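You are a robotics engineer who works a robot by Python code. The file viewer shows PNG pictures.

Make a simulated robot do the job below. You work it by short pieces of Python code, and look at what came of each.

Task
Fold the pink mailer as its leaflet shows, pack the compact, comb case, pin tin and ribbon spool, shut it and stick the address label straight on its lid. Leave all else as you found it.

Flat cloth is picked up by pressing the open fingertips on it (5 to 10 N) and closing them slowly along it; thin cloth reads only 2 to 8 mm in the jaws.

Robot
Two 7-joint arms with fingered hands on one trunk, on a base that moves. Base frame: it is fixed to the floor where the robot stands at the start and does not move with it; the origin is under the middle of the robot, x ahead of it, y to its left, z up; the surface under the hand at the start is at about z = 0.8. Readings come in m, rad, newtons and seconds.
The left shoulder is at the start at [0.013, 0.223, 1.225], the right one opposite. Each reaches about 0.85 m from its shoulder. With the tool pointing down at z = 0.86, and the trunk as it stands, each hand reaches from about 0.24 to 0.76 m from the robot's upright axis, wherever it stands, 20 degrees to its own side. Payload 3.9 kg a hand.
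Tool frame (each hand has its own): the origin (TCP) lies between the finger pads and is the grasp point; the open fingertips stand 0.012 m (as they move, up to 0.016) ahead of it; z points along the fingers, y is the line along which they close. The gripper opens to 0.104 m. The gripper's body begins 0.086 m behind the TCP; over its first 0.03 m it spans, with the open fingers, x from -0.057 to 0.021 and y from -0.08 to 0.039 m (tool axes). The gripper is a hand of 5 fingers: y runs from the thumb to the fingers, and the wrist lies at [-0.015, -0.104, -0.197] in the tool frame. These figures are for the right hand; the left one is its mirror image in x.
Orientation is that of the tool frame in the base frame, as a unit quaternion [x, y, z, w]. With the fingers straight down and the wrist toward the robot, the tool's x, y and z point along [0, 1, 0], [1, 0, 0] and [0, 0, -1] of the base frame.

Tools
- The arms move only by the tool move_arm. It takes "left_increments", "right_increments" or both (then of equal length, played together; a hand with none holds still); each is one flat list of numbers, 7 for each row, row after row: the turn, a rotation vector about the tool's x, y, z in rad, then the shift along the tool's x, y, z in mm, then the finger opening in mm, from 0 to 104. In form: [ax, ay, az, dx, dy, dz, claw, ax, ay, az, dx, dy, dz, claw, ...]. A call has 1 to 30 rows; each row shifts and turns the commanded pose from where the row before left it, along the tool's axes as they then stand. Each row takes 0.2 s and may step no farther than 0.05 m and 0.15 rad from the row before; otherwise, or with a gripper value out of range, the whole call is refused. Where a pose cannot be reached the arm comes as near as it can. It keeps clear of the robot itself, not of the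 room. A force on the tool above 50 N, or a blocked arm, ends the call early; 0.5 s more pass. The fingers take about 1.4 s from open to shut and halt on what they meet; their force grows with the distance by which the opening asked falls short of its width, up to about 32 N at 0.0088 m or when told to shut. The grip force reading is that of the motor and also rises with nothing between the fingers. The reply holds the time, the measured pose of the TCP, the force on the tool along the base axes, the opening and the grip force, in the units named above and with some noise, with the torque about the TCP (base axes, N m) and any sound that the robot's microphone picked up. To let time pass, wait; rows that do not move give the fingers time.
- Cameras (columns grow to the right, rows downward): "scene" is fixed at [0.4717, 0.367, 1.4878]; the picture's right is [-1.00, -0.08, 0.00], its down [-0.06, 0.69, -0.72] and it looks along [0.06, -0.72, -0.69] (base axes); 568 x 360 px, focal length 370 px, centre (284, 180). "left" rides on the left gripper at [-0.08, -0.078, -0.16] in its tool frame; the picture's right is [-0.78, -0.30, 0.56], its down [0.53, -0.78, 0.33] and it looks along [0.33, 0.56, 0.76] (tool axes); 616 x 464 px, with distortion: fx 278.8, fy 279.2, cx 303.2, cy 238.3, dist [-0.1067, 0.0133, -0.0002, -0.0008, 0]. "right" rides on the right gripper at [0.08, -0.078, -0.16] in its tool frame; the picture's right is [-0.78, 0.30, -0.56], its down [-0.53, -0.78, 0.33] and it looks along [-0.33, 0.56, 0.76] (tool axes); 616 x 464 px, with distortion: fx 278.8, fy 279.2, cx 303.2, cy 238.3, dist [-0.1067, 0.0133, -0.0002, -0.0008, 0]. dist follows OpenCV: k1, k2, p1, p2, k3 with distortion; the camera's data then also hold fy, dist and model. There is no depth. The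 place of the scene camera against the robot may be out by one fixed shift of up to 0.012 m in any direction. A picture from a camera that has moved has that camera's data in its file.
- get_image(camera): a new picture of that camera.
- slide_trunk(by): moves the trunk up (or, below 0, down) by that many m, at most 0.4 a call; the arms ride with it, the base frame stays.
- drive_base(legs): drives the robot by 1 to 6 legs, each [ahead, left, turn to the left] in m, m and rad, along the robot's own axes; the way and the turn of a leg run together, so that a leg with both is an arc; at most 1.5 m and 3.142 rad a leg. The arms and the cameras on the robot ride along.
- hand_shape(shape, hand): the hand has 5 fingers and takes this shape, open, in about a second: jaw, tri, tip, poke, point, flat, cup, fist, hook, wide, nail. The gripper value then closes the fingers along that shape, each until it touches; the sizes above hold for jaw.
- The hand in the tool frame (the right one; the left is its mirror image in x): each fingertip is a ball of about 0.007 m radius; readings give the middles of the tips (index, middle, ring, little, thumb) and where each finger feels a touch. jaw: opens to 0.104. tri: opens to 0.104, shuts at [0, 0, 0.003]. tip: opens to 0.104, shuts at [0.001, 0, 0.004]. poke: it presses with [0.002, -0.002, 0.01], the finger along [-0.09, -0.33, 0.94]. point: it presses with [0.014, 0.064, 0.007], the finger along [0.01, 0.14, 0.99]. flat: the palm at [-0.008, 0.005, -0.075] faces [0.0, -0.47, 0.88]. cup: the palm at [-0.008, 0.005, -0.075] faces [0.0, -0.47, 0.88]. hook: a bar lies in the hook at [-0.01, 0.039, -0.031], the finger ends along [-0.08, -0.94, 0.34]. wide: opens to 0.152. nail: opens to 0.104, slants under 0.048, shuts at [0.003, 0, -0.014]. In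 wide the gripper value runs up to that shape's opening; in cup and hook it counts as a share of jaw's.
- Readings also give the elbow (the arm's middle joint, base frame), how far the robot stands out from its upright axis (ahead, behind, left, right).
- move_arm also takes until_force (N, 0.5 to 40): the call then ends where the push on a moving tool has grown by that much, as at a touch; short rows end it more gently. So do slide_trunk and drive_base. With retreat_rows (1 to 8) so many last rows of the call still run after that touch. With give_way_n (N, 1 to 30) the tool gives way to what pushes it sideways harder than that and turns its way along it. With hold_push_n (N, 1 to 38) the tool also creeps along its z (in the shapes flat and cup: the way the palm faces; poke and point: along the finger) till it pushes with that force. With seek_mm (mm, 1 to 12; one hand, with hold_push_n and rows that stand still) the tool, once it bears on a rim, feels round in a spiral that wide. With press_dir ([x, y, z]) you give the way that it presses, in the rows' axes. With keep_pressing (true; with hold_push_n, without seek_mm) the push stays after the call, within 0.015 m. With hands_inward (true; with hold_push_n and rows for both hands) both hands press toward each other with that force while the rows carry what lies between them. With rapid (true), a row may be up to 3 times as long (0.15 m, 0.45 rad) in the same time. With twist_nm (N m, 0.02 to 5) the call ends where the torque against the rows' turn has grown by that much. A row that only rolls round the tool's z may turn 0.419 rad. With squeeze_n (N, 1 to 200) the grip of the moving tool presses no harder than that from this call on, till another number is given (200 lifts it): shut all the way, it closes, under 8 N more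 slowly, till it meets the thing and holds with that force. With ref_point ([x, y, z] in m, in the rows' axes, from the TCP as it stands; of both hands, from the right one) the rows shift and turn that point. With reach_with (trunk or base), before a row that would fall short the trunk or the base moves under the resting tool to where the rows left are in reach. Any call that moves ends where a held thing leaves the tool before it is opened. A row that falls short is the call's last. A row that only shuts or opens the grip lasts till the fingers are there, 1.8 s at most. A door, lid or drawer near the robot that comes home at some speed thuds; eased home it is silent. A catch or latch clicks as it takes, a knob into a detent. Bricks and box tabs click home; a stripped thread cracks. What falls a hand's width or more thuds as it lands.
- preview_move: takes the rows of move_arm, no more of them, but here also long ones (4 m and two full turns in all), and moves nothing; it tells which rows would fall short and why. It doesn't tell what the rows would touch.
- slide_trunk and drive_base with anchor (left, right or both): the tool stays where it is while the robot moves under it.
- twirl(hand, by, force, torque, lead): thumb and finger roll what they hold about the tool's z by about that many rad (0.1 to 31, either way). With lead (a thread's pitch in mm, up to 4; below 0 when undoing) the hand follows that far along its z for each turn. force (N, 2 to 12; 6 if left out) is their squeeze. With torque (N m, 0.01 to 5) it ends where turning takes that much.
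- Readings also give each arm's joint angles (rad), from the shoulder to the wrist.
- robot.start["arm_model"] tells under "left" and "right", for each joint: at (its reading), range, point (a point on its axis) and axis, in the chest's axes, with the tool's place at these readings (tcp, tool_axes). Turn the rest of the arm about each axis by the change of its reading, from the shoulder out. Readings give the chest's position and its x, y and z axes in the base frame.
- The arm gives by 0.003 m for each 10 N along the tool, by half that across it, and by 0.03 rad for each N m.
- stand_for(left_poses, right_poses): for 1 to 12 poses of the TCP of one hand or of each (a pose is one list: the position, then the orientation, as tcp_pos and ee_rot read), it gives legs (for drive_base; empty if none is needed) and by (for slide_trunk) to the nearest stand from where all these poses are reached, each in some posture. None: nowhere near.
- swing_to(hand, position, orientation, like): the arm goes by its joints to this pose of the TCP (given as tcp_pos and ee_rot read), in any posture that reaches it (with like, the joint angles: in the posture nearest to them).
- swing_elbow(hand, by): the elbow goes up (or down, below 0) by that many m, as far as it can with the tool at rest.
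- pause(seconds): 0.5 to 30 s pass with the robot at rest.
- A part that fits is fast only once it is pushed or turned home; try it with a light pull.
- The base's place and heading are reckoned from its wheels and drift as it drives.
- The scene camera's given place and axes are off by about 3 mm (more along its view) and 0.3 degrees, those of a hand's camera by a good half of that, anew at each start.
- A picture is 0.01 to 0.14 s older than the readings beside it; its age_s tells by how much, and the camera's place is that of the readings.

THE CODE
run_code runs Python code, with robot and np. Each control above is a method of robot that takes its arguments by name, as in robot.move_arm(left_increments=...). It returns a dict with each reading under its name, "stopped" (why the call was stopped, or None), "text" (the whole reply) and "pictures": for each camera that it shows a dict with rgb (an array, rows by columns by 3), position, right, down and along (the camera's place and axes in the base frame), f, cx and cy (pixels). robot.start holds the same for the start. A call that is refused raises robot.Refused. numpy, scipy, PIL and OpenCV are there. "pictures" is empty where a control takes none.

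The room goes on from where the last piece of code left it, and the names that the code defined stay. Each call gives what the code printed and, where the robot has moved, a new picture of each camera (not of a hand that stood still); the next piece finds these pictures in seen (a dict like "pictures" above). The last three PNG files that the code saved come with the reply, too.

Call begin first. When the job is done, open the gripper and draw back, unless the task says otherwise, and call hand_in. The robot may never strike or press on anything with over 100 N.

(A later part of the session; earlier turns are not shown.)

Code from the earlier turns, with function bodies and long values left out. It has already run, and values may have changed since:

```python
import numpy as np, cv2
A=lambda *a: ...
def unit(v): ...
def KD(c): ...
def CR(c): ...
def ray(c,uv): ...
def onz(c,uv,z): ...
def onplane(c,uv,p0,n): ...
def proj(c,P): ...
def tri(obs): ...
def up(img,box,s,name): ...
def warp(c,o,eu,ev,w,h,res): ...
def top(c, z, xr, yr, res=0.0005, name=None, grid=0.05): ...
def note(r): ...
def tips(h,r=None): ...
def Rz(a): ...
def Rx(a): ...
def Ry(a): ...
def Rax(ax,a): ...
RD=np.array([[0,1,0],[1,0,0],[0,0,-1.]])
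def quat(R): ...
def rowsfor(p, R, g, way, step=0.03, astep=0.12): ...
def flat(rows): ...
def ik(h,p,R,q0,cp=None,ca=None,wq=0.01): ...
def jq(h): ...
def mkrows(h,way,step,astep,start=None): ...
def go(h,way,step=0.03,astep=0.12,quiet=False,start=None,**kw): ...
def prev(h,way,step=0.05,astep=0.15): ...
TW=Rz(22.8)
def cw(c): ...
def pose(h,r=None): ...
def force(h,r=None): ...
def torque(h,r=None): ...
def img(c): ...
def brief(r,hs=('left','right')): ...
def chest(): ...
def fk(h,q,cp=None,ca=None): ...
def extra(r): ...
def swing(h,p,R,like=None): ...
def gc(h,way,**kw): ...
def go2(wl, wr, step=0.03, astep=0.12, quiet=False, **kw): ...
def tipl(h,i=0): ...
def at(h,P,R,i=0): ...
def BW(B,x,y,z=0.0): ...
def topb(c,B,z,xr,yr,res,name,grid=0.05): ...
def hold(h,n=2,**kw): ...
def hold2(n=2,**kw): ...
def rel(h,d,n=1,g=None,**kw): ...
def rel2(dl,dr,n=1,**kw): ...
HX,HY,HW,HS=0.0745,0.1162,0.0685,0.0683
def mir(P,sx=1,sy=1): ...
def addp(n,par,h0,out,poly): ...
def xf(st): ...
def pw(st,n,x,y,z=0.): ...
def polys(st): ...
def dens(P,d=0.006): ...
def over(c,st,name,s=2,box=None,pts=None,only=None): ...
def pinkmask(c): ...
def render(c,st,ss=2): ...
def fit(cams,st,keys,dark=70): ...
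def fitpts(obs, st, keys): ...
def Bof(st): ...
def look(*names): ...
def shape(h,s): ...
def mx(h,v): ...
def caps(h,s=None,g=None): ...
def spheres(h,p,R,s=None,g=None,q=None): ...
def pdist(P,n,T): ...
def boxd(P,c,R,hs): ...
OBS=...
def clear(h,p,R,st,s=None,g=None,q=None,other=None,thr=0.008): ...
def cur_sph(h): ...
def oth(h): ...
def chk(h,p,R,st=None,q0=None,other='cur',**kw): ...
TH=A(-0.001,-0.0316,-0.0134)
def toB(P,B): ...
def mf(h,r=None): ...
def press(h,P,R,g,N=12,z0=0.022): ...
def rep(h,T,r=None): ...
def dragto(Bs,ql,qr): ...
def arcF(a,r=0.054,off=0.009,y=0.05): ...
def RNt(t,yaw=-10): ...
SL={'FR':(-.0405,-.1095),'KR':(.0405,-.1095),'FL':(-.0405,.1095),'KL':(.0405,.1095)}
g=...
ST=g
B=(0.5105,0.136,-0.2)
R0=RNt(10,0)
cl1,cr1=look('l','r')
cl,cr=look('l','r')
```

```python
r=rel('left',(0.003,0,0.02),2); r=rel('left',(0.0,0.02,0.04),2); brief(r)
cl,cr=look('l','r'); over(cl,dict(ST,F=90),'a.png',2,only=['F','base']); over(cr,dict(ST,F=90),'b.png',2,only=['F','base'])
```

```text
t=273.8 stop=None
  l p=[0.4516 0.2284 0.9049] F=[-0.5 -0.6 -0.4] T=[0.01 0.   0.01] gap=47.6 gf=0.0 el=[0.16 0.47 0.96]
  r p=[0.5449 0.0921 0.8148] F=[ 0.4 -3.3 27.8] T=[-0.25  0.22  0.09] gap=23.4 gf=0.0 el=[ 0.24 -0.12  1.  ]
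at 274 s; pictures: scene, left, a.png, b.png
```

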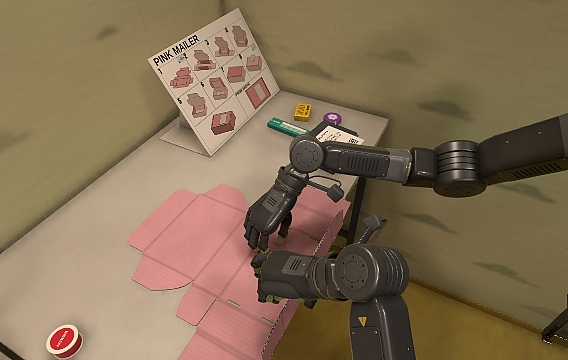

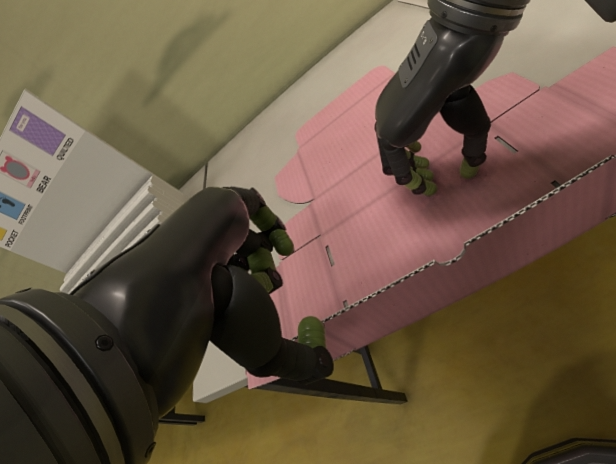

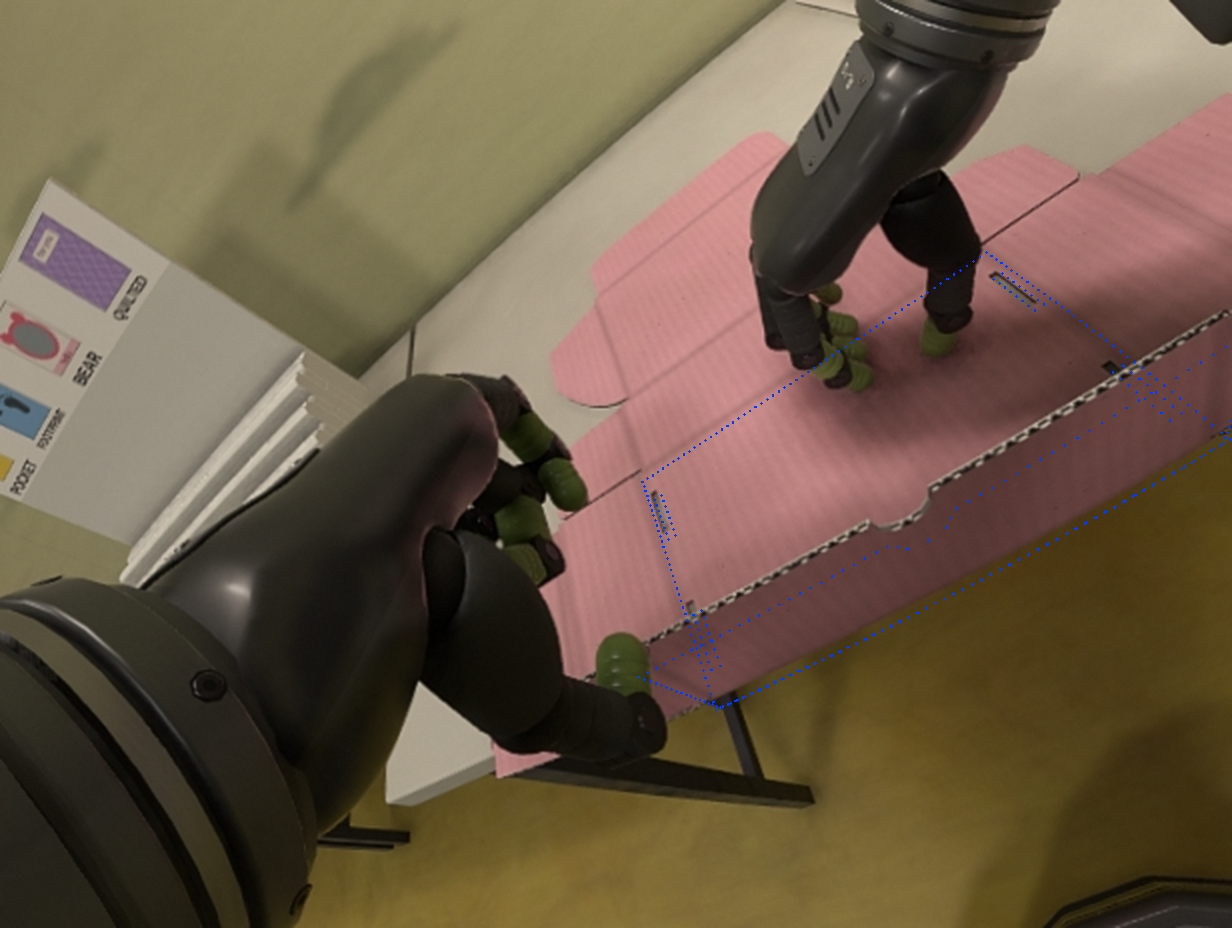

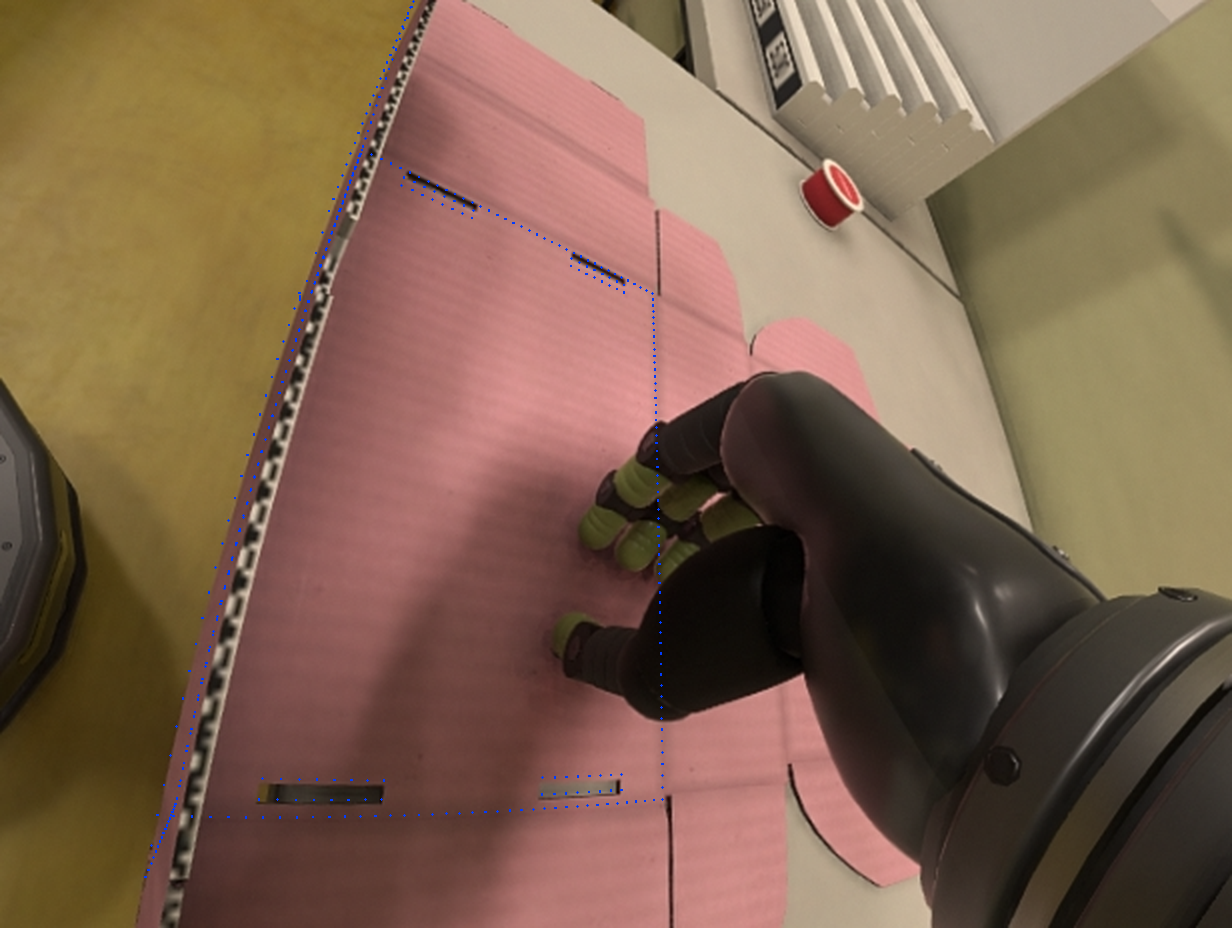

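```python
ST['F']=95.5
r=rel('right',(0,0,0.03),2); r=rel('right',(0,-0.03,0.09),3)
cp0,C0=chest()
def chk2(h,p,R,st,q0,dx=0.0,dz=0.0,other=None,**kw):
    cp=chest()[0]+A(dx,0,dz)
    q,e,ea=ik(h,A(p),R,q0,cp=cp)
    P,rr,N=spheres(h,A(p),R,kw.get('s'),kw.get('g')); pts=fk(h,q,cp)[2]
    print('  p',A(p).round(3),'ik %.1f %.1f'%(e*1000,np.degrees(ea)),q.round(2),'el',pts[3].round(2),'wr',pts[5].round(2),clear(h,A(p),R,st,other=other,**kw)); return q
for yaw,t in ((0,0),(0,15),(20,10),(20,25)):
    R=Rz(yaw)@Ry(-t)@RD; chk2('right',BW(B,-0.07,-0.05,0.055),R,ST,jq('right'),dx=0.11,s='tip',g=3)
def hookpose(a,lid,dl,rot,yaw=-55,t=27):
    s=dict(ST,K=a,lid=lid,dL=dl); P=pw(s,'dL',0.208,0.144,-0.011); R=Ry(-rot)@Rz(yaw)@Ry(-t)@RD
    return P-R@TH,R,s
q=jq('left')
for a,lid,dl,rot in ((12,0,0,5),(25,8,10,22),(45,12,14,40),(65,12,14,55),(85,12,14,70),(100,12,14,82)):
    p,R,s=hookpose(a,lid,dl,rot); q=chk2('left',p,R,s,q,dx=0.11,g=48)
```

```text
p [0.44  0.086 0.857] ik 0.0 0.0 [ 0.    0.04 -0.65  2.22 -0.35 -1.65  0.54] el [ 0.13 -0.09  0.9 ] wr [0.34 0.07 1.05] {'f0-F': 0, 'thumb-F': 0}
  p [0.44  0.086 0.857] ik 0.0 0.0 [-0.25 -0.   -0.63  2.25 -0.62 -1.24  0.52] el [ 0.05 -0.08  0.9 ] wr [0.29 0.07 1.02] {'f0-F': 0, 'thumb-F': -1}
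  p [0.44  0.086 0.857] ik 0.0 0.0 [-0.19  0.04 -0.47  2.29 -0.14 -1.27  0.09] el [ 0.07 -0.09  0.9 ] wr [0.32 0.03 1.03] {'f0-F': 0, 'thumb-F': -1}
  p [0.44  0.086 0.857] ik 0.0 0.0 [-0.52 -0.28 -0.24  2.29  0.07 -0.79 -0.49] el [-0.02  0.    0.94] wr [0.28 0.01 0.99] {'f0-F': -1, 'thumb-F': -2}
  p [0.739 0.252 0.823] ik 0.1 0.0 [ 0.71  0.24 -0.37  0.84  1.53 -0.86 -1.42] el [0.34 0.43 0.99] wr [0.64 0.41 0.94] {'f0-lid': 1, 'f0-dL': 5, 'thumb-dL': -4, 'thumb-table': 4}
  p [0.722 0.253 0.873] ik 0.0 0.0 [ 0.52  0.28 -0.28  1.19  1.57 -0.77 -1.57] el [0.29 0.44 0.96] wr [0.59 0.41 0.96] {'f0-lid': 5, 'f0-dL': 8, 'thumb-dL': -2}
  p [0.685 0.253 0.919] ik 0.0 0.0 [ 0.32  0.26 -0.15  1.47  1.67 -0.73 -1.87] el [0.23 0.44 0.93] wr [0.53 0.41 0.96] {'f0-lid': 4, 'f0-dL': 7, 'thumb-dL': -2, 'curl-dL': 3}
  p [0.64  0.254 0.945] ik 0.0 0.0 [ 0.15  0.18 -0.02  1.62  1.81 -0.81 -2.23] el [0.18 0.41 0.91] wr [0.48 0.41 0.94] {'f0-lid': 1, 'cam-eFL': 7, 'f0-dL': 4, 'thumb-dL': -3, 'curl-dL': -2}
  p [0.59  0.254 0.955] ik 0.0 0.0 [ 0.01  0.07  0.09  1.68  1.97 -0.99 -2.61] el [0.14 0.38 0.9 ] wr [0.44 0.41 0.91] {'f0-lid': -2, 'cam-eFL': -8, 'f0-dL': 2, 'thumb-dL': -3, 'curl-dL': -6}
  p [0.551 0.254 0.951] ik 0.0 0.0 [-0.06  0.01  0.16  1.65  2.09 -1.18 -2.91] el [0.11 0.36 0.9 ] wr [0.41 0.41 0.88] {'f0-lid': -4, 'cam-eFL': -1, 'f0-dL': 1, 'thenar-dL': 8, 'curl-dL': -6, 'thumb-dL': -3, 'cam-SL': -1, 'cam-TL': -1, 'cam-IL': -1}
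at 277 s; pictures: scene, right
```

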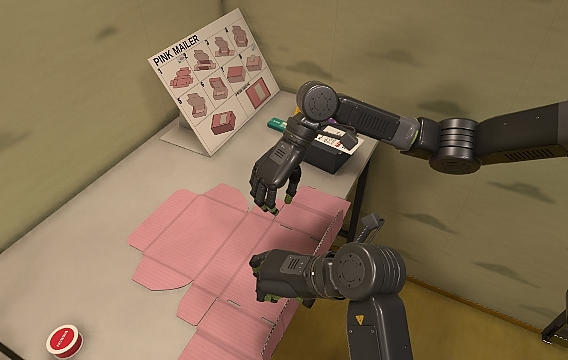

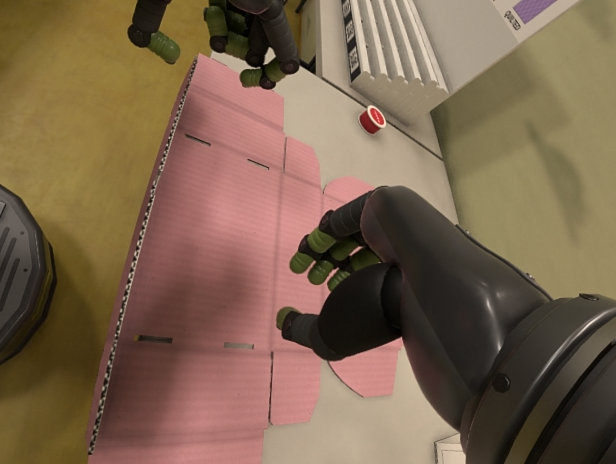

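```python
src=open('lib6.py').read().replace("T={'base':(Rz(st['yaw']),A(st['x'],st['y'],st.get('z',Z0)))}",
 "Rb=Rz(st['yaw'])@Ry(-st.get('tilt',0.)); pv=A(st.get('piv',-0.05),0,-0.002)\n    T={'base':(Rb,A(st['x'],st['y'],st.get('z',Z0))+Rz(st['yaw'])@pv-Rb@pv)}")
open('lib6.py','w').write(src); exec(src)
PT={'right':A(0.014,0.063,0.0),'left':A(-0.014,0.063,0.0)}
def Rh(yaw,pitch=0,roll=0): return Rz(yaw)@Ry(-pitch)@RD@Rz(roll)
def place(h,s,pan,xy,R,shp,T,side=-1,parts=('f0',),g=None):
    # tip over panel point xy, on the given side (-1 = outer), finger just touching
    Tx=xf(s); Rp,tp=Tx[pan]; P0,r0,N=spheres(h,np.zeros(3),R,shp,g); m=np.isin(N,parts)
    for d in np.arange(0.04,0.0,-0.001):
        p=Rp@A(xy[0],xy[1],side*d)+tp-R@T
        if (pdist(P0[m]+p,pan,Tx)-r0[m]).min()<(0.002 if side<0 else 0.0): break
    return p,d
def score(h,p,R,s,shp,skip,g=None,q=None):
    c=clear(h,p,R,s,s=shp,g=g,thr=0.025,q=q); c={k:v for k,v in c.items() if k not in skip}
    return (min(c.values()) if c else 25),c
states=[dict(ST,tilt=15,K=-4),dict(ST,K=20,lid=8,dL=8),dict(ST,K=45,lid=12,dL=14),dict(ST,K=75,lid=12,dL=14),dict(ST,K=100,lid=12,dL=14),dict(ST,K=125,lid=12,dL=14)]
res=[]
for yaw in (-50,-65,-80):
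  for pitch in (30,42,54):
    for roll in (-25,0,25):
        R=Rh(yaw,pitch,roll); sc=[]
        for s in states:
            p,d=place('left',s,'dL',(0.222,0.144),R,'point',PT['left'])
            m,c=score('left',p,R,s,'point',('f0-dL',)); sc.append((m,min(c,key=c.get) if c else '',round(d*1000)))
        res.append((min(x[0] for x in sc),yaw,pitch,roll,sc))
for x in sorted(res,key=lambda x:-x[0])[:10]: print(x)
```

```text
(9, -50, 30, 25, [(10, 'thumb-table', 40), (14, 'wrist-rack', 35), (16, 'thumb-dL', 27), (11, 'thumb-dL', 16), (9, 'thumb-dL', 9), (11, 'thumb-dL', 9)])
(8, -65, 30, 0, [(11, 'thumb-table', 38), (17, 'thumb-dL', 32), (12, 'thumb-dL', 23), (9, 'thumb-dL', 13), (8, 'thumb-dL', 9), (9, 'thumb-dL', 9)])
(7, -50, 42, 25, [(7, 'thumb-table', 32), (15, 'wrist-rack', 29), (16, 'thumb-dL', 23), (12, 'thumb-dL', 17), (10, 'thumb-dL', 9), (10, 'thumb-dL', 9)])
(6, -80, 30, -25, [(15, 'curl-table', 37), (12, 'thumb-dL', 30), (9, 'thumb-dL', 21), (8, 'thumb-dL', 10), (6, 'thumb-dL', 9), (7, 'thumb-dL', 9)])
(4, -65, 42, 0, [(4, 'thenar-table', 30), (16, 'thenar-table', 25), (12, 'thumb-dL', 19), (10, 'thumb-dL', 13), (9, 'thumb-dL', 9), (9, 'thumb-dL', 9)])
(4, -80, 42, -25, [(4, 'curl-table', 29), (13, 'thumb-dL', 23), (9, 'thumb-dL', 16), (9, 'thumb-dL', 10), (8, 'thumb-dL', 9), (7, 'thumb-dL', 9)])
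(2, -65, 42, -25, [(2, 'curl-table', 31), (10, 'thumb-dL', 27), (4, 'thumb-dL', 21), (7, 'thumb-dL', 15), (7, 'thumb-dL', 9), (2, 'thumb-dL', 9)])
(2, -80, 30, 25, [(5, 'wrist-rack', 36), (2, 'wrist-rack', 28), (2, 'wrist-rack', 17), (16, 'wrist-rack', 9), (20, 'thumb-dL', 9), (22, 'thumb-dL', 9)])
(1, -50, 30, 0, [(9, 'thumb-table', 40), (15, 'thumb-dL', 37), (7, 'thumb-dL', 29), (5, 'thumb-dL', 20), (5, 'thumb-dL', 9), (1, 'thumb-dL', 9)])
(1, -50, 42, 0, [(1, 'thenar-table', 33), (11, 'thenar-table', 31), (8, 'thumb-dL', 26), (6, 'thumb-dL', 20), (7, 'thumb-dL', 11), (4, 'thumb-dL', 9)])
at 277 s; pictures: none, as the robot has not moved
```

```python
for uv in [(447,108),(390,59),(363,0)]: print('rack',onz(cr,uv,0.8))
print('spool',onz(cr,(421,89),0.83))
r=go('left',[(A(0.45,0.30,0.97),Rh(-30,10),48)],quiet=True)
r=go('right',[(A(0.42,0.0,0.97),Rh(20,5),24)],quiet=True)
r=note(robot.drive_base(legs=[[0.115,0.0,0.0]])); brief(r); print(TW@A(r['robot x, y, heading'][0],r['robot x, y, heading'][1],0)); extra(r)
shape('left','point'); shape('right','tip')
cl,cr,cs=look('l','r','s'); ST=fit([cl,cr],ST,['x','y','yaw','F']); print(ST); B=Bof(ST)
RP=Rh(-55,33,15); q=jq('left')
states=[dict(ST,tilt=15,K=-4),dict(ST,K=20,lid=8,dL=8),dict(ST,K=45,lid=12,dL=14),dict(ST,K=75,lid=12,dL=14),dict(ST,K=100,lid=12,dL=14),dict(ST,K=125,lid=12,dL=14)]
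for s in states:
    p,d=place('left',s,'dL',(0.24,0.146),RP,'point',PT['left']); print(round(d*1000),end=''); q=chk('left',p,RP,s,q0=q,other=None,thr=0.02)
over(cr,ST,'a.png')
```

```text
rack [0.9569 0.5736 0.8   ]
rack [0.755  0.5669 0.8   ]
rack [0.7077 0.7425 0.8   ]
spool [0.7792 0.4668 0.83  ]
t=282.8 stop=None
  l p=[0.5639 0.3007 0.9706] F=[ 0.6  0.9 -0.3] T=[-0.01 -0.01  0.  ] gap=47.6 gf=0.0 el=[0.26 0.59 1.04]
  r p=[0.5354 0.0003 0.9715] F=[-0.3 -0.9  0.3] T=[0.01 0.   0.01] gap=24.6 gf=0.0 el=[ 0.27 -0.21  0.95]
[0.1144 0.1314 0.    ]
left point tips [[-0.0142, 0.0639, -0.001], [0.0084, -0.0079, -0.0552], [0.0248, -0.0109, -0.0572], [0.0358, -0.01, -0.0618], [-0.019, 0.033, -0.0271]]
right tip tips [[0.0014, 0.054, 0.0043], [-0.0087, -0.004, -0.0423], [-0.0254, -0.007, -0.0508], [-0.0372, -0.0094, -0.0592], [0.0002, -0.0576, 0.0025]]
{'x': 0.5123, 'y': 0.135, 'yaw': -0.8069, 'F': 98.5209}
36  p [0.75  0.334 0.799] ik 10.6mm 3.1deg [ 1.01  0.26 -0.58  0.13  2.02 -1.17 -2.1 ] el [0.4  0.43 1.07] {'f0-dL': 1, 'thenar-table': 17, 'thumb-table': 13, 'wrist-rack': 11}
31  p [0.748 0.338 0.818] ik 5.7mm 1.7deg [ 1.04  0.27 -0.59  0.13  2.02 -1.21 -2.07] el [0.4  0.44 1.07] {'f0-dL': 1, 'thumb-dL': 19, 'forearm-rack': 16, 'wrist-rack': 8}
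24  p [0.698 0.339 0.893] ik 0.0mm 0.0deg [ 0.76  0.6  -0.62  1.02  2.   -1.04 -1.56] el [0.32 0.54 1.03] {'f0-dL': 2, 'thumb-dL': 15}
15  p [0.613 0.338 0.934] ik 0.0mm 0.0deg [ 0.54  0.86 -0.58  1.55  2.01 -0.88 -1.33] el [0.25 0.6  1.04] {'f0-dL': 1, 'thumb-dL': 12}
9  p [0.537 0.338 0.928] ik 0.0mm 0.0deg [ 0.28  1.04 -0.49  1.83  2.08 -0.73 -1.34] el [0.18 0.64 1.06] {'f0-dL': 1, 'thumb-dL': 11}
9  p [0.475 0.339 0.892] ik 0.0mm 0.0deg [-0.03  1.09 -0.37  1.95  2.15 -0.63 -1.51] el [0.13 0.65 1.07] {'f0-dL': 2, 'thumb-dL': 11}
at 285 s; pictures: scene, right, left, a.png
```

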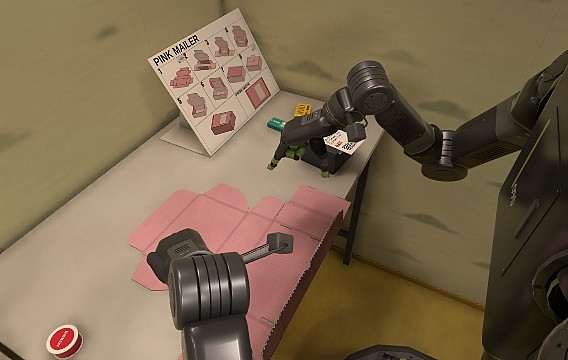

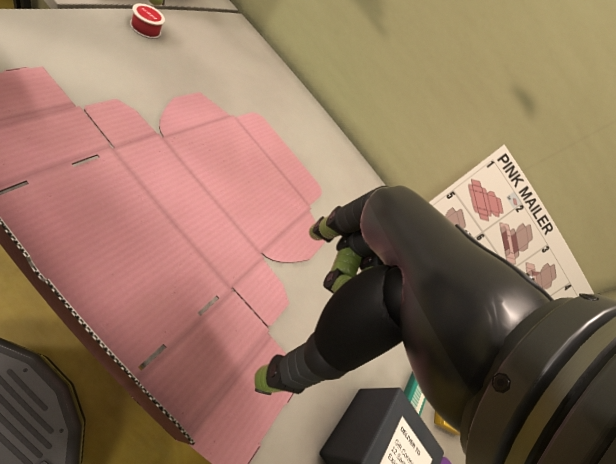

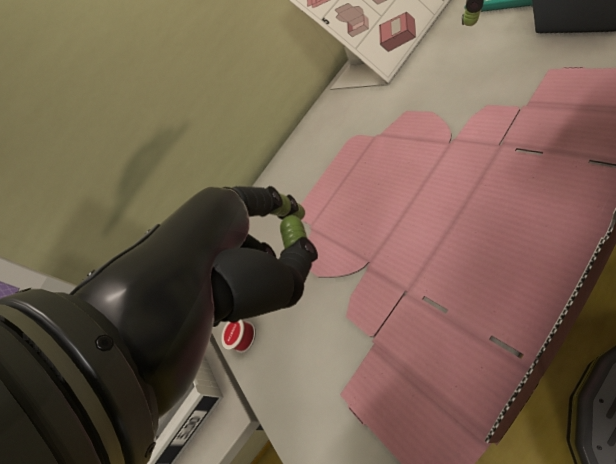

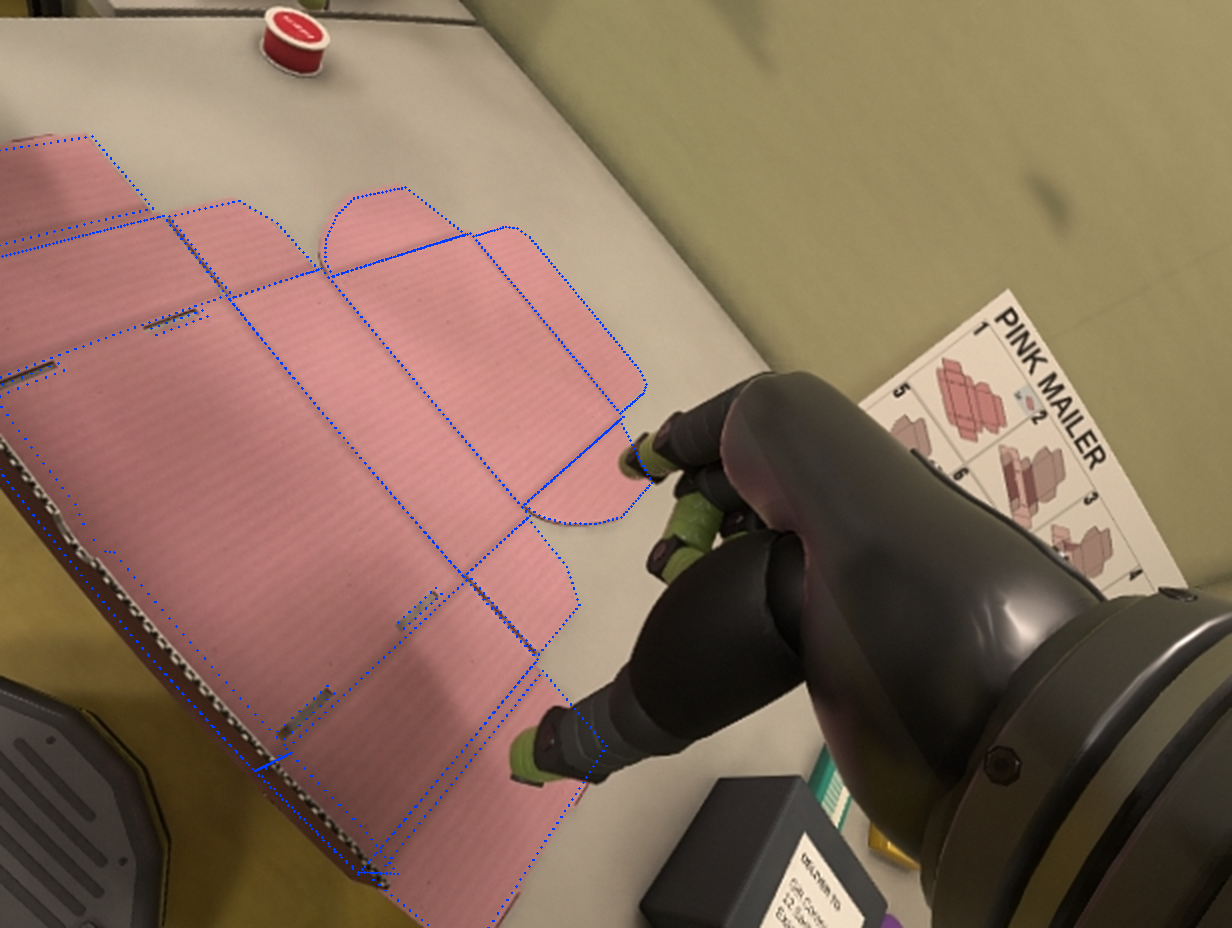

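```python
OBS['rack']=((0.90,0.86,0.95),np.eye(3),(0.16,0.295,0.17)); OBS['spool']=((0.777,0.462,0.815),np.eye(3),(0.026,0.026,0.015))
ST.update(x=0.511,y=0.136,yaw=-0.7,F=93); B=Bof(ST)
states=[dict(ST,tilt=15,K=-4),dict(ST,K=20,lid=8,dL=8),dict(ST,K=45,lid=12,dL=14),dict(ST,K=75,lid=12,dL=14),dict(ST,K=100,lid=12,dL=14),dict(ST,K=125,lid=12,dL=14)]
res=[]
for yaw in (-25,-35,-45):
  for pitch in (25,35,45):
    for roll in (15,30,45):
        R=Rh(yaw,pitch,roll); sc=[]
        for i,s in enumerate(states):
            p,d=place('left',s,'dL',(0.232,0.146),R,'point',PT['left'])
            if i==0: q,e,ea=ik('left',p,R,jq('left'))
            m,c=score('left',p,R,s,'point',('f0-dL',)); sc.append((m,min(c,key=c.get) if c else '',round(d*1000)))
        res.append((min(x[0] for x in sc),yaw,pitch,roll,round(q[3],2),sc))
for x in sorted(res,key=lambda x:-x[0])[:12]: print(x)
```

```text
(14, -45, 25, 45, np.float64(0.13), [(17, 'f0-table', 40), (21, 'wrist-rack', 37), (20, 'thumb-dL', 27), (15, 'thumb-dL', 15), (14, 'thumb-dL', 9), (18, 'thumb-dL', 9)])
(14, -45, 35, 45, np.float64(0.13), [(14, 'thumb-table', 38), (16, 'wrist-rack', 33), (21, 'thumb-dL', 25), (17, 'thumb-dL', 17), (14, 'thumb-dL', 9), (16, 'thumb-dL', 9)])
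(12, -45, 45, 45, np.float64(0.13), [(12, 'thumb-table', 32), (18, 'wrist-rack', 28), (21, 'thumb-dL', 23), (17, 'thumb-dL', 17), (14, 'thumb-dL', 10), (15, 'thumb-dL', 9)])
(11, -35, 35, 45, np.float64(0.14), [(12, 'thumb-table', 40), (22, 'thumb-dL', 36), (19, 'thumb-dL', 30), (14, 'thumb-dL', 21), (11, 'thumb-dL', 10), (12, 'thumb-dL', 9)])
(11, -45, 35, 30, np.float64(0.13), [(11, 'thumb-table', 37), (21, 'thumb-dL', 33), (17, 'thumb-dL', 26), (13, 'thumb-dL', 18), (11, 'thumb-dL', 9), (11, 'thumb-dL', 9)])
(10, -35, 25, 45, np.float64(0.16), [(17, 'f0-table', 40), (21, 'thumb-dL', 40), (18, 'thumb-dL', 31), (13, 'thumb-dL', 19), (10, 'thumb-dL', 9), (13, 'thumb-dL', 9)])
(10, -35, 45, 45, np.float64(0.13), [(10, 'thumb-table', 34), (23, 'thumb-dL', 32), (20, 'thumb-dL', 28), (15, 'thumb-dL', 22), (12, 'thumb-dL', 13), (11, 'thumb-dL', 9)])
(10, -45, 25, 30, np.float64(0.13), [(17, 'f0-table', 40), (21, 'thumb-dL', 38), (16, 'thumb-dL', 28), (12, 'thumb-dL', 17), (10, 'thumb-dL', 9), (12, 'thumb-dL', 9)])
(7, -25, 35, 45, np.float64(0.78), [(12, 'thumb-table', 40), (21, 'thumb-dL', 40), (16, 'thumb-dL', 34), (12, 'thumb-dL', 26), (8, 'thumb-dL', 13), (7, 'thumb-dL', 9)])
(7, -35, 25, 30, np.float64(0.75), [(17, 'thumb-dL', 40), (18, 'thumb-dL', 40), (13, 'thumb-dL', 32), (9, 'thumb-dL', 21), (7, 'thumb-dL', 9), (7, 'thumb-dL', 9)])
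(7, -35, 35, 30, np.float64(0.67), [(8, 'thumb-table', 40), (20, 'thumb-dL', 37), (14, 'thumb-dL', 31), (10, 'thumb-dL', 22), (8, 'thumb-dL', 12), (7, 'thumb-dL', 9)])
(7, -45, 35, 15, np.float64(0.61), [(9, 'thumb-table', 37), (17, 'thumb-dL', 33), (12, 'thumb-dL', 27), (9, 'thumb-dL', 20), (9, 'thumb-dL', 9), (7, 'thumb-dL', 9)])
at 285 s; pictures: none, as the robot has not moved
```

```python
r=rel2((0,0,0.04),(0,0,0.04),2)
r=note(robot.slide_trunk(by=-0.04)); brief(r); print(chest())
RP=Rh(-45,35,25)
q=jq('left')
for s in states:
    p,d=place('left',s,'dL',(0.232,0.146),RP,'point',PT['left']); print(round(d*1000),end=''); q=chk('left',p,RP,s,q0=q,other=None,thr=0.02)
RG=Rh(12,5); PG=pw(ST,'F',-0.128,-0.075,-0.001)
chk('right',PG,RG,ST,g=30,other=None)
prev('right',[(PG+A(0,0,0.06),RG,36),(PG,RG,36),(PG+A(-0.018,0,-0.009),RG,36)])
```

```text
t=290.2 stop=None
  l p=[0.5643 0.3006 0.9717] F=[-0.6 -1.3  0. ] T=[ 0.    0.   -0.03] gap=0.1 gf=0.0 el=[0.28 0.59 1.01]
  r p=[ 0.5353 -0.0004  0.9708] F=[0.2 0.4 0.2] T=[-0.02 -0.01  0.01] gap=94.4 gf=0.1 el=[ 0.31 -0.22  0.94]
(array([0.0919, 0.1327, 1.1827]), array([[ 0.9994, -0.0104,  0.0335],
       [ 0.0104,  0.9999,  0.0008],
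       [-0.0336, -0.0004,  0.9994]]))
37  p [0.742 0.337 0.799] ik 0.0mm 0.0deg [ 0.8   0.29 -0.1   0.67  1.52 -1.21 -1.84] el [0.36 0.45 0.97] {'f0-dL': 1, 'thenar-table': 14, 'thumb-table': 10}
33  p [0.741 0.341 0.814] ik 0.0mm 0.0deg [ 0.78  0.3  -0.1   0.74  1.52 -1.22 -1.78] el [0.36 0.46 0.97] {'f0-dL': 1, 'thumb-dL': 20}
27  p [0.696 0.342 0.887] ik 0.0mm 0.0deg [ 0.61  0.4  -0.08  1.25  1.49 -1.26 -1.42] el [0.31 0.49 0.94] {'f0-dL': 2, 'thumb-dL': 16}
19  p [0.616 0.342 0.927] ik 0.0mm 0.0deg [ 0.4   0.49  0.02  1.68  1.5  -1.29 -1.18] el [0.25 0.51 0.92] {'f0-dL': 2, 'thumb-dL': 12}
9  p [0.539 0.34  0.922] ik 0.0mm 0.0deg [ 0.14  0.51  0.14  1.96  1.52 -1.28 -1.12] el [0.18 0.52 0.9 ] {'f0-dL': 1, 'thumb-dL': 10}
9  p [0.48  0.341 0.889] ik 0.0mm 0.0deg [-0.1   0.47  0.24  2.08  1.54 -1.27 -1.22] el [0.11 0.51 0.89] {'f0-dL': 2, 'thumb-dL': 10}
  p [0.437 0.062 0.855] ik 0.0mm 0.0deg [ 0.2   0.41 -0.79  2.43 -0.05 -1.66  0.69] el [ 0.2  -0.2   0.88] {}
every row is in reach
right fingertips at the last pose, as now bent (base frame): [[0.465, -0.116, 0.847], [0.401, -0.113, 0.893], [0.394, -0.128, 0.901], [0.391, -0.138, 0.907], [0.352, -0.094, 0.84]]
at 292 s; pictures: scene
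```

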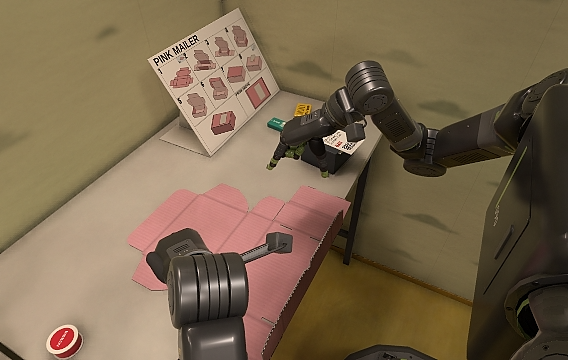

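```python
Pw=BW(B,0.215,0.19,0.033)
r=go('left',[(Pw+A(0,0,0.07)-RP@PT['left'],RP,104)])
r=go('left',[(Pw-RP@PT['left'],RP,104)],step=0.015,until_force=4)
r=go('right',[(PG+A(0,0,0.06),RG,36)])
cr,=look('r'); over(cr,ST,'a.png',pts=[PG])
```

```text
t=295.6 stop=None
  l p=[0.728  0.3815 0.876 ] F=[ 0.9 -1.1  0.2] T=[-0.02 -0.01  0.01] gap=0.1 gf=0.0 el=[0.34 0.53 0.99]
    err mm [1.6 0.7 0.4] deg 0.3 q [ 0.8   0.57 -0.42  0.94  1.87 -1.15 -1.64]
t=298.9 stop=None
  l p=[0.7249 0.3809 0.8051] F=[ 0.   0.7 -0.5] T=[0.02 0.03 0.  ] gap=0.1 gf=0.1 el=[0.34 0.5  0.98]
    err mm [-1.5  0.1 -0.5] deg 0.1 q [ 0.78  0.48 -0.39  0.72  1.88 -1.16 -1.86]
t=300.6 stop=None
  r p=[0.4379 0.0637 0.9155] F=[ 1.3 -0.6  0.1] T=[ 0.01 -0.01  0.  ] gap=32.7 gf=0.1 el=[ 0.25 -0.18  0.89]
    err mm [0.5 1.8 0. ] deg 0.2 q [ 0.38  0.34 -0.78  2.51  0.05 -1.92  0.71]
at 301 s; pictures: scene, right, left, a.png
```

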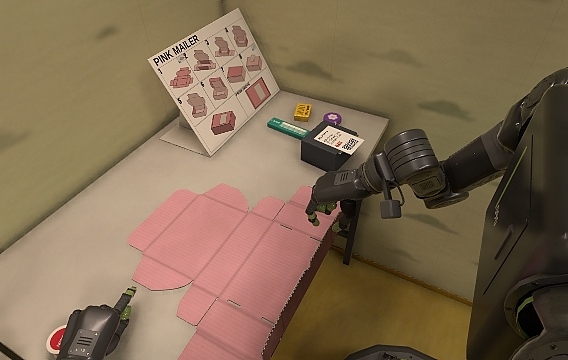

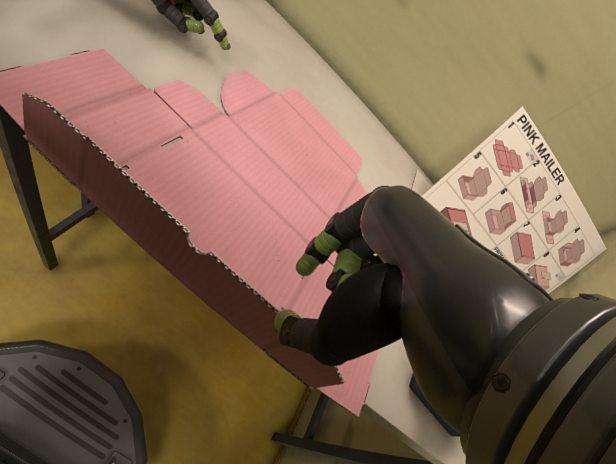

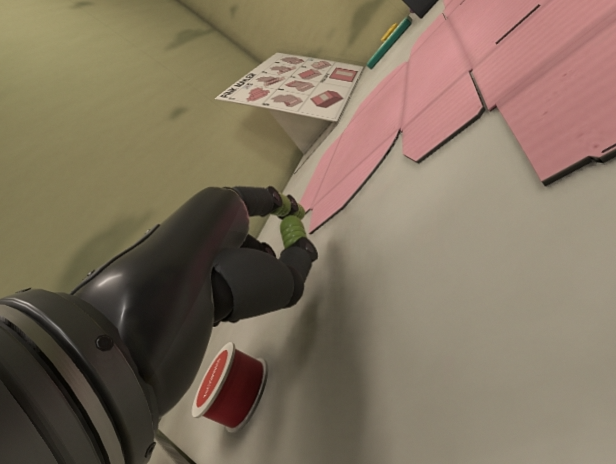

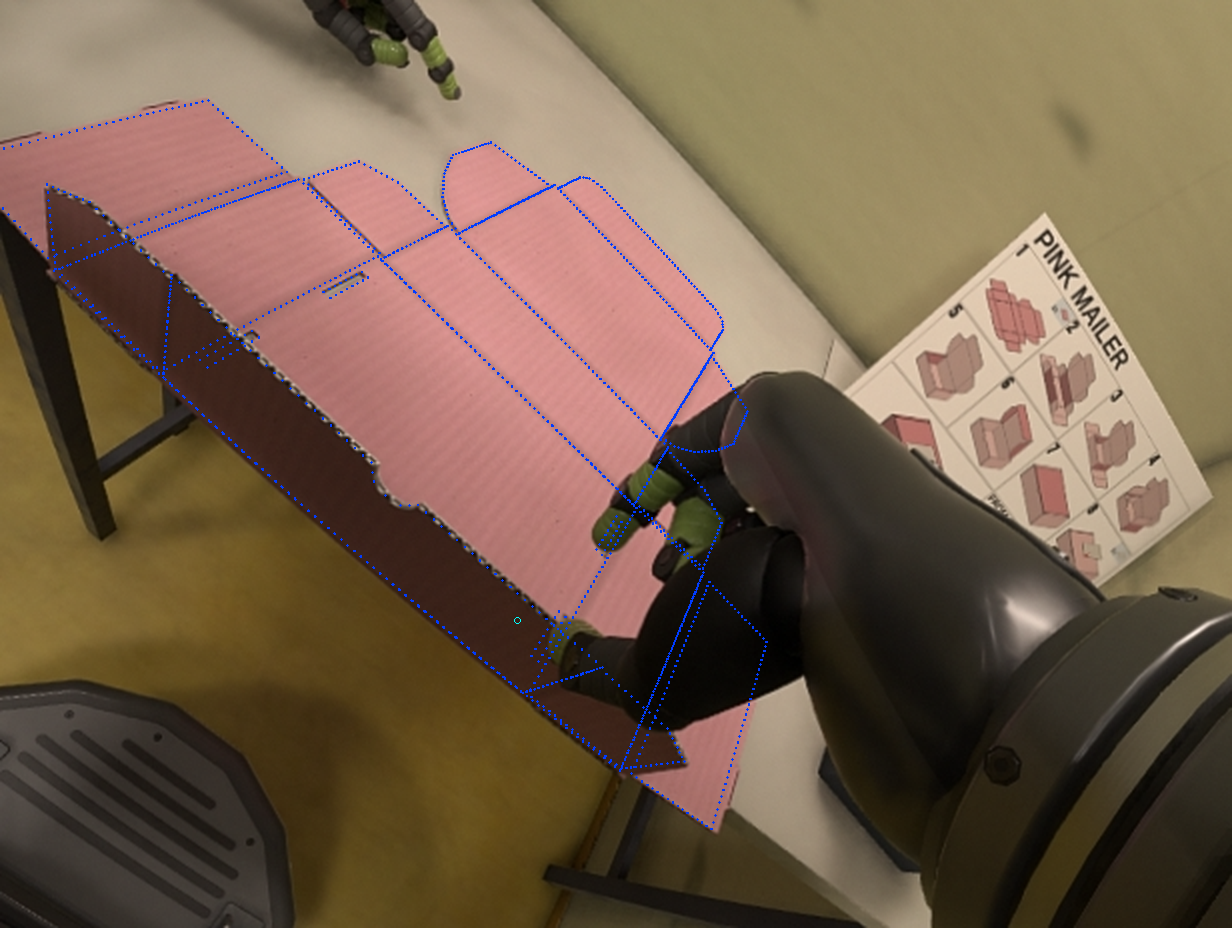

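```python
print('table edge',toB(onz(cr,(364,404),0.801),B),toB(onz(cr,(440,463),0.801),B))
r=go('right',[(PG,RG,36)],step=0.015,until_force=4,quiet=True)
r=go('right',[(None,None,0,1)],squeeze_n=14)
p0,_=pose('right')
def tiltd(t): return pw(dict(ST,tilt=t),'F',-0.128,-0.075)-pw(ST,'F',-0.128,-0.075)
print(tiltd(8),tiltd(16))
r=go('right',[(p0+tiltd(4),RG,0),(p0+tiltd(8),RG,0),(p0+tiltd(12),RG,0)],step=0.002); r=hold('right',3); print(mf('right'))
cl,cr,cs=look('l','r','s'); g=fit([cl,cs],dict(ST,tilt=10),['tilt','K']); print(g); over(cl,g,'a.png')
```

```text
table edge [-0.0517 -0.2675 -0.001 ] [-0.0523 -0.4399 -0.001 ]
t=305.4 stop=None
  r p=[0.4359 0.061  0.855 ] F=[ 0.2 -0.  -1.5] T=[ 0.    0.   -0.02] gap=0.0 gf=14.1 el=[ 0.21 -0.21  0.89]
    err mm [-0.2  0.2  0.1] deg 0.0 q [ 0.23  0.43 -0.83  2.43 -0.04 -1.67  0.74]
    > left_mean force: [-0.04, -0.13, -0.05]
    > right_mean force: [-0.02, -0.1, -0.1]
    > right_touch: [[0.0019, 0.0014, 0.0049], -, -, -, [-0.0011, -0.0031, 0.003]]
[-0.0075  0.0001 -0.0036] [-0.0144  0.0002 -0.0081]
t=307.5 stop=None
  r p=[0.4241 0.0602 0.8527] F=[1.1 0.2 2.4] T=[ 0.04 -0.07 -0.02] gap=0.0 gf=13.9 el=[ 0.2  -0.22  0.89]
    err mm [-0.8 -0.9  3.4] deg 0.4 q [ 0.21  0.45 -0.87  2.45 -0.08 -1.66  0.77]
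    > right_touch: [[0.0017, 0.0, 0.0035], -, -, -, [-0.0001, -0.0044, 0.0036]]
[ 0.625  -0.3773  3.04  ]
{'x': 0.511, 'y': 0.136, 'yaw': -0.7, 'F': 93, 'tilt': 8.4547, 'K': -3.4992}
at 308 s; pictures: scene, right, a.png
```

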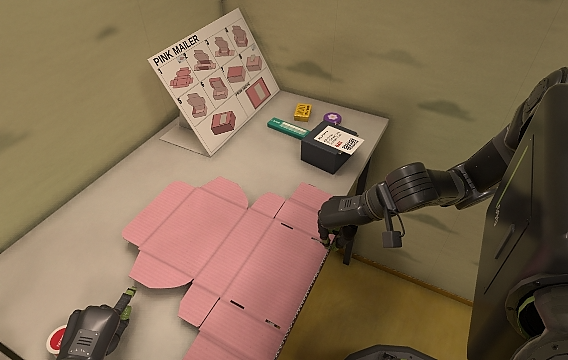

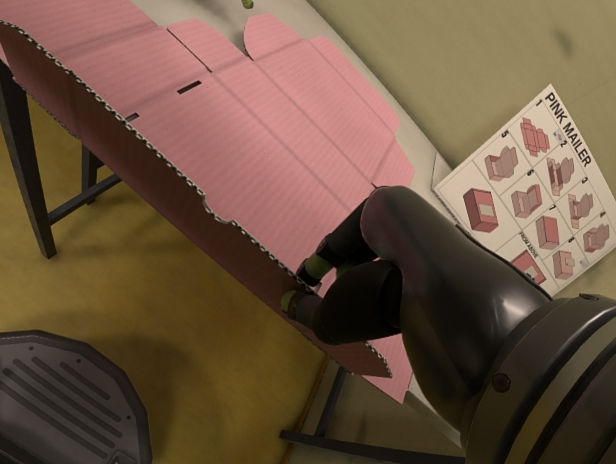

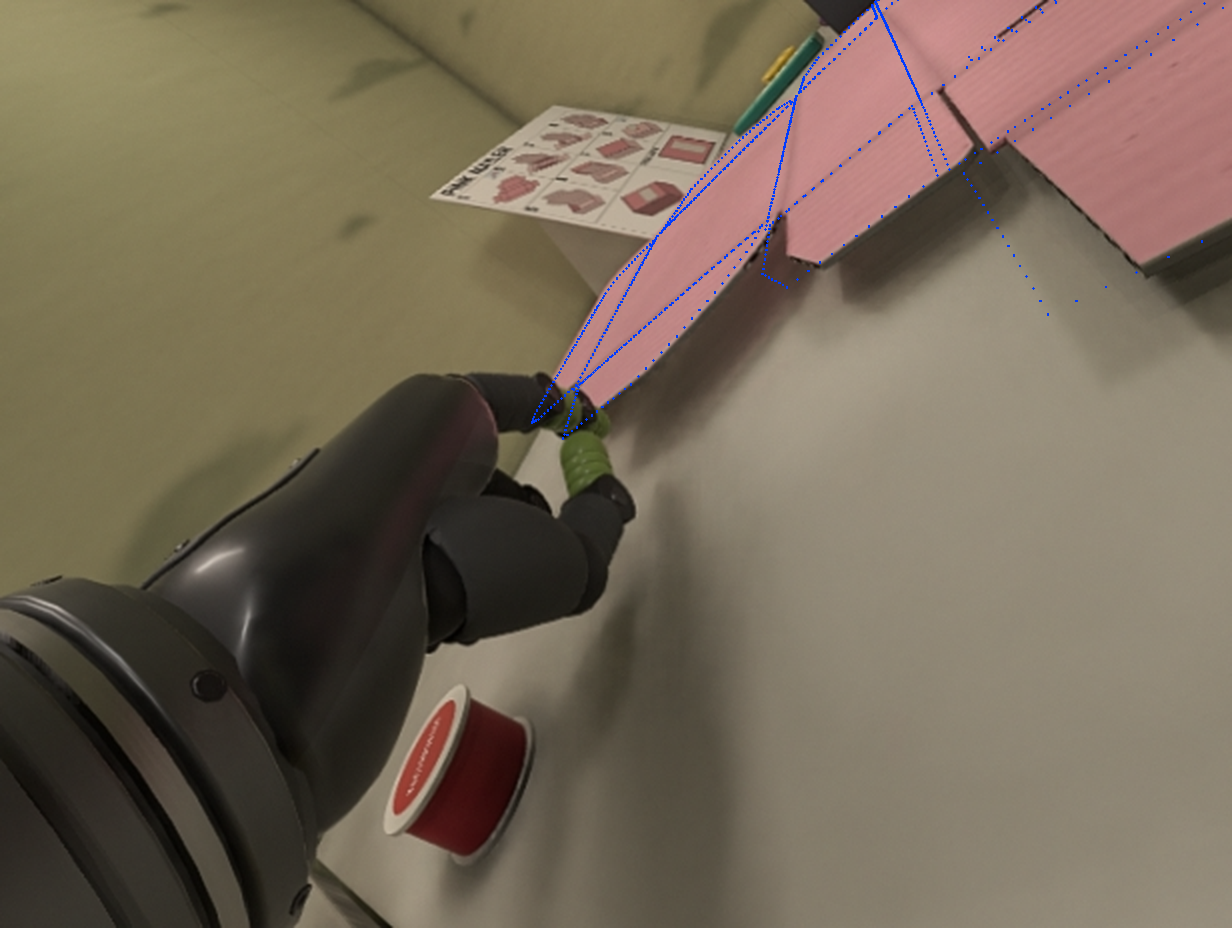

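```python
def fitt(cams,g):
    for i in range(2):
        g['piv']=0.459-g['x']; g=fit(cams,g,['x','y','yaw','tilt','K'])
    return g
g=fitt([cl,cs,cr],dict(g,x=0.505,yaw=2)); print(g); over(cl,g,'a.png'); over(cr,g,'b.png')
print(pw(g,'dL',0.232,0.164),pw(g,'base',-HX,HY),pw(g,'base',-HX,-HY))
```

```text
{'x': 0.5026, 'y': 0.1401, 'yaw': 0.3336, 'F': 93, 'tilt': 8.2143, 'K': -2.199, 'piv': -0.044999999999999984}
[0.7313 0.3054 0.8356] [0.4274 0.2559 0.7978] [0.4288 0.0235 0.7978]
at 308 s; pictures: a.png, b.png
```

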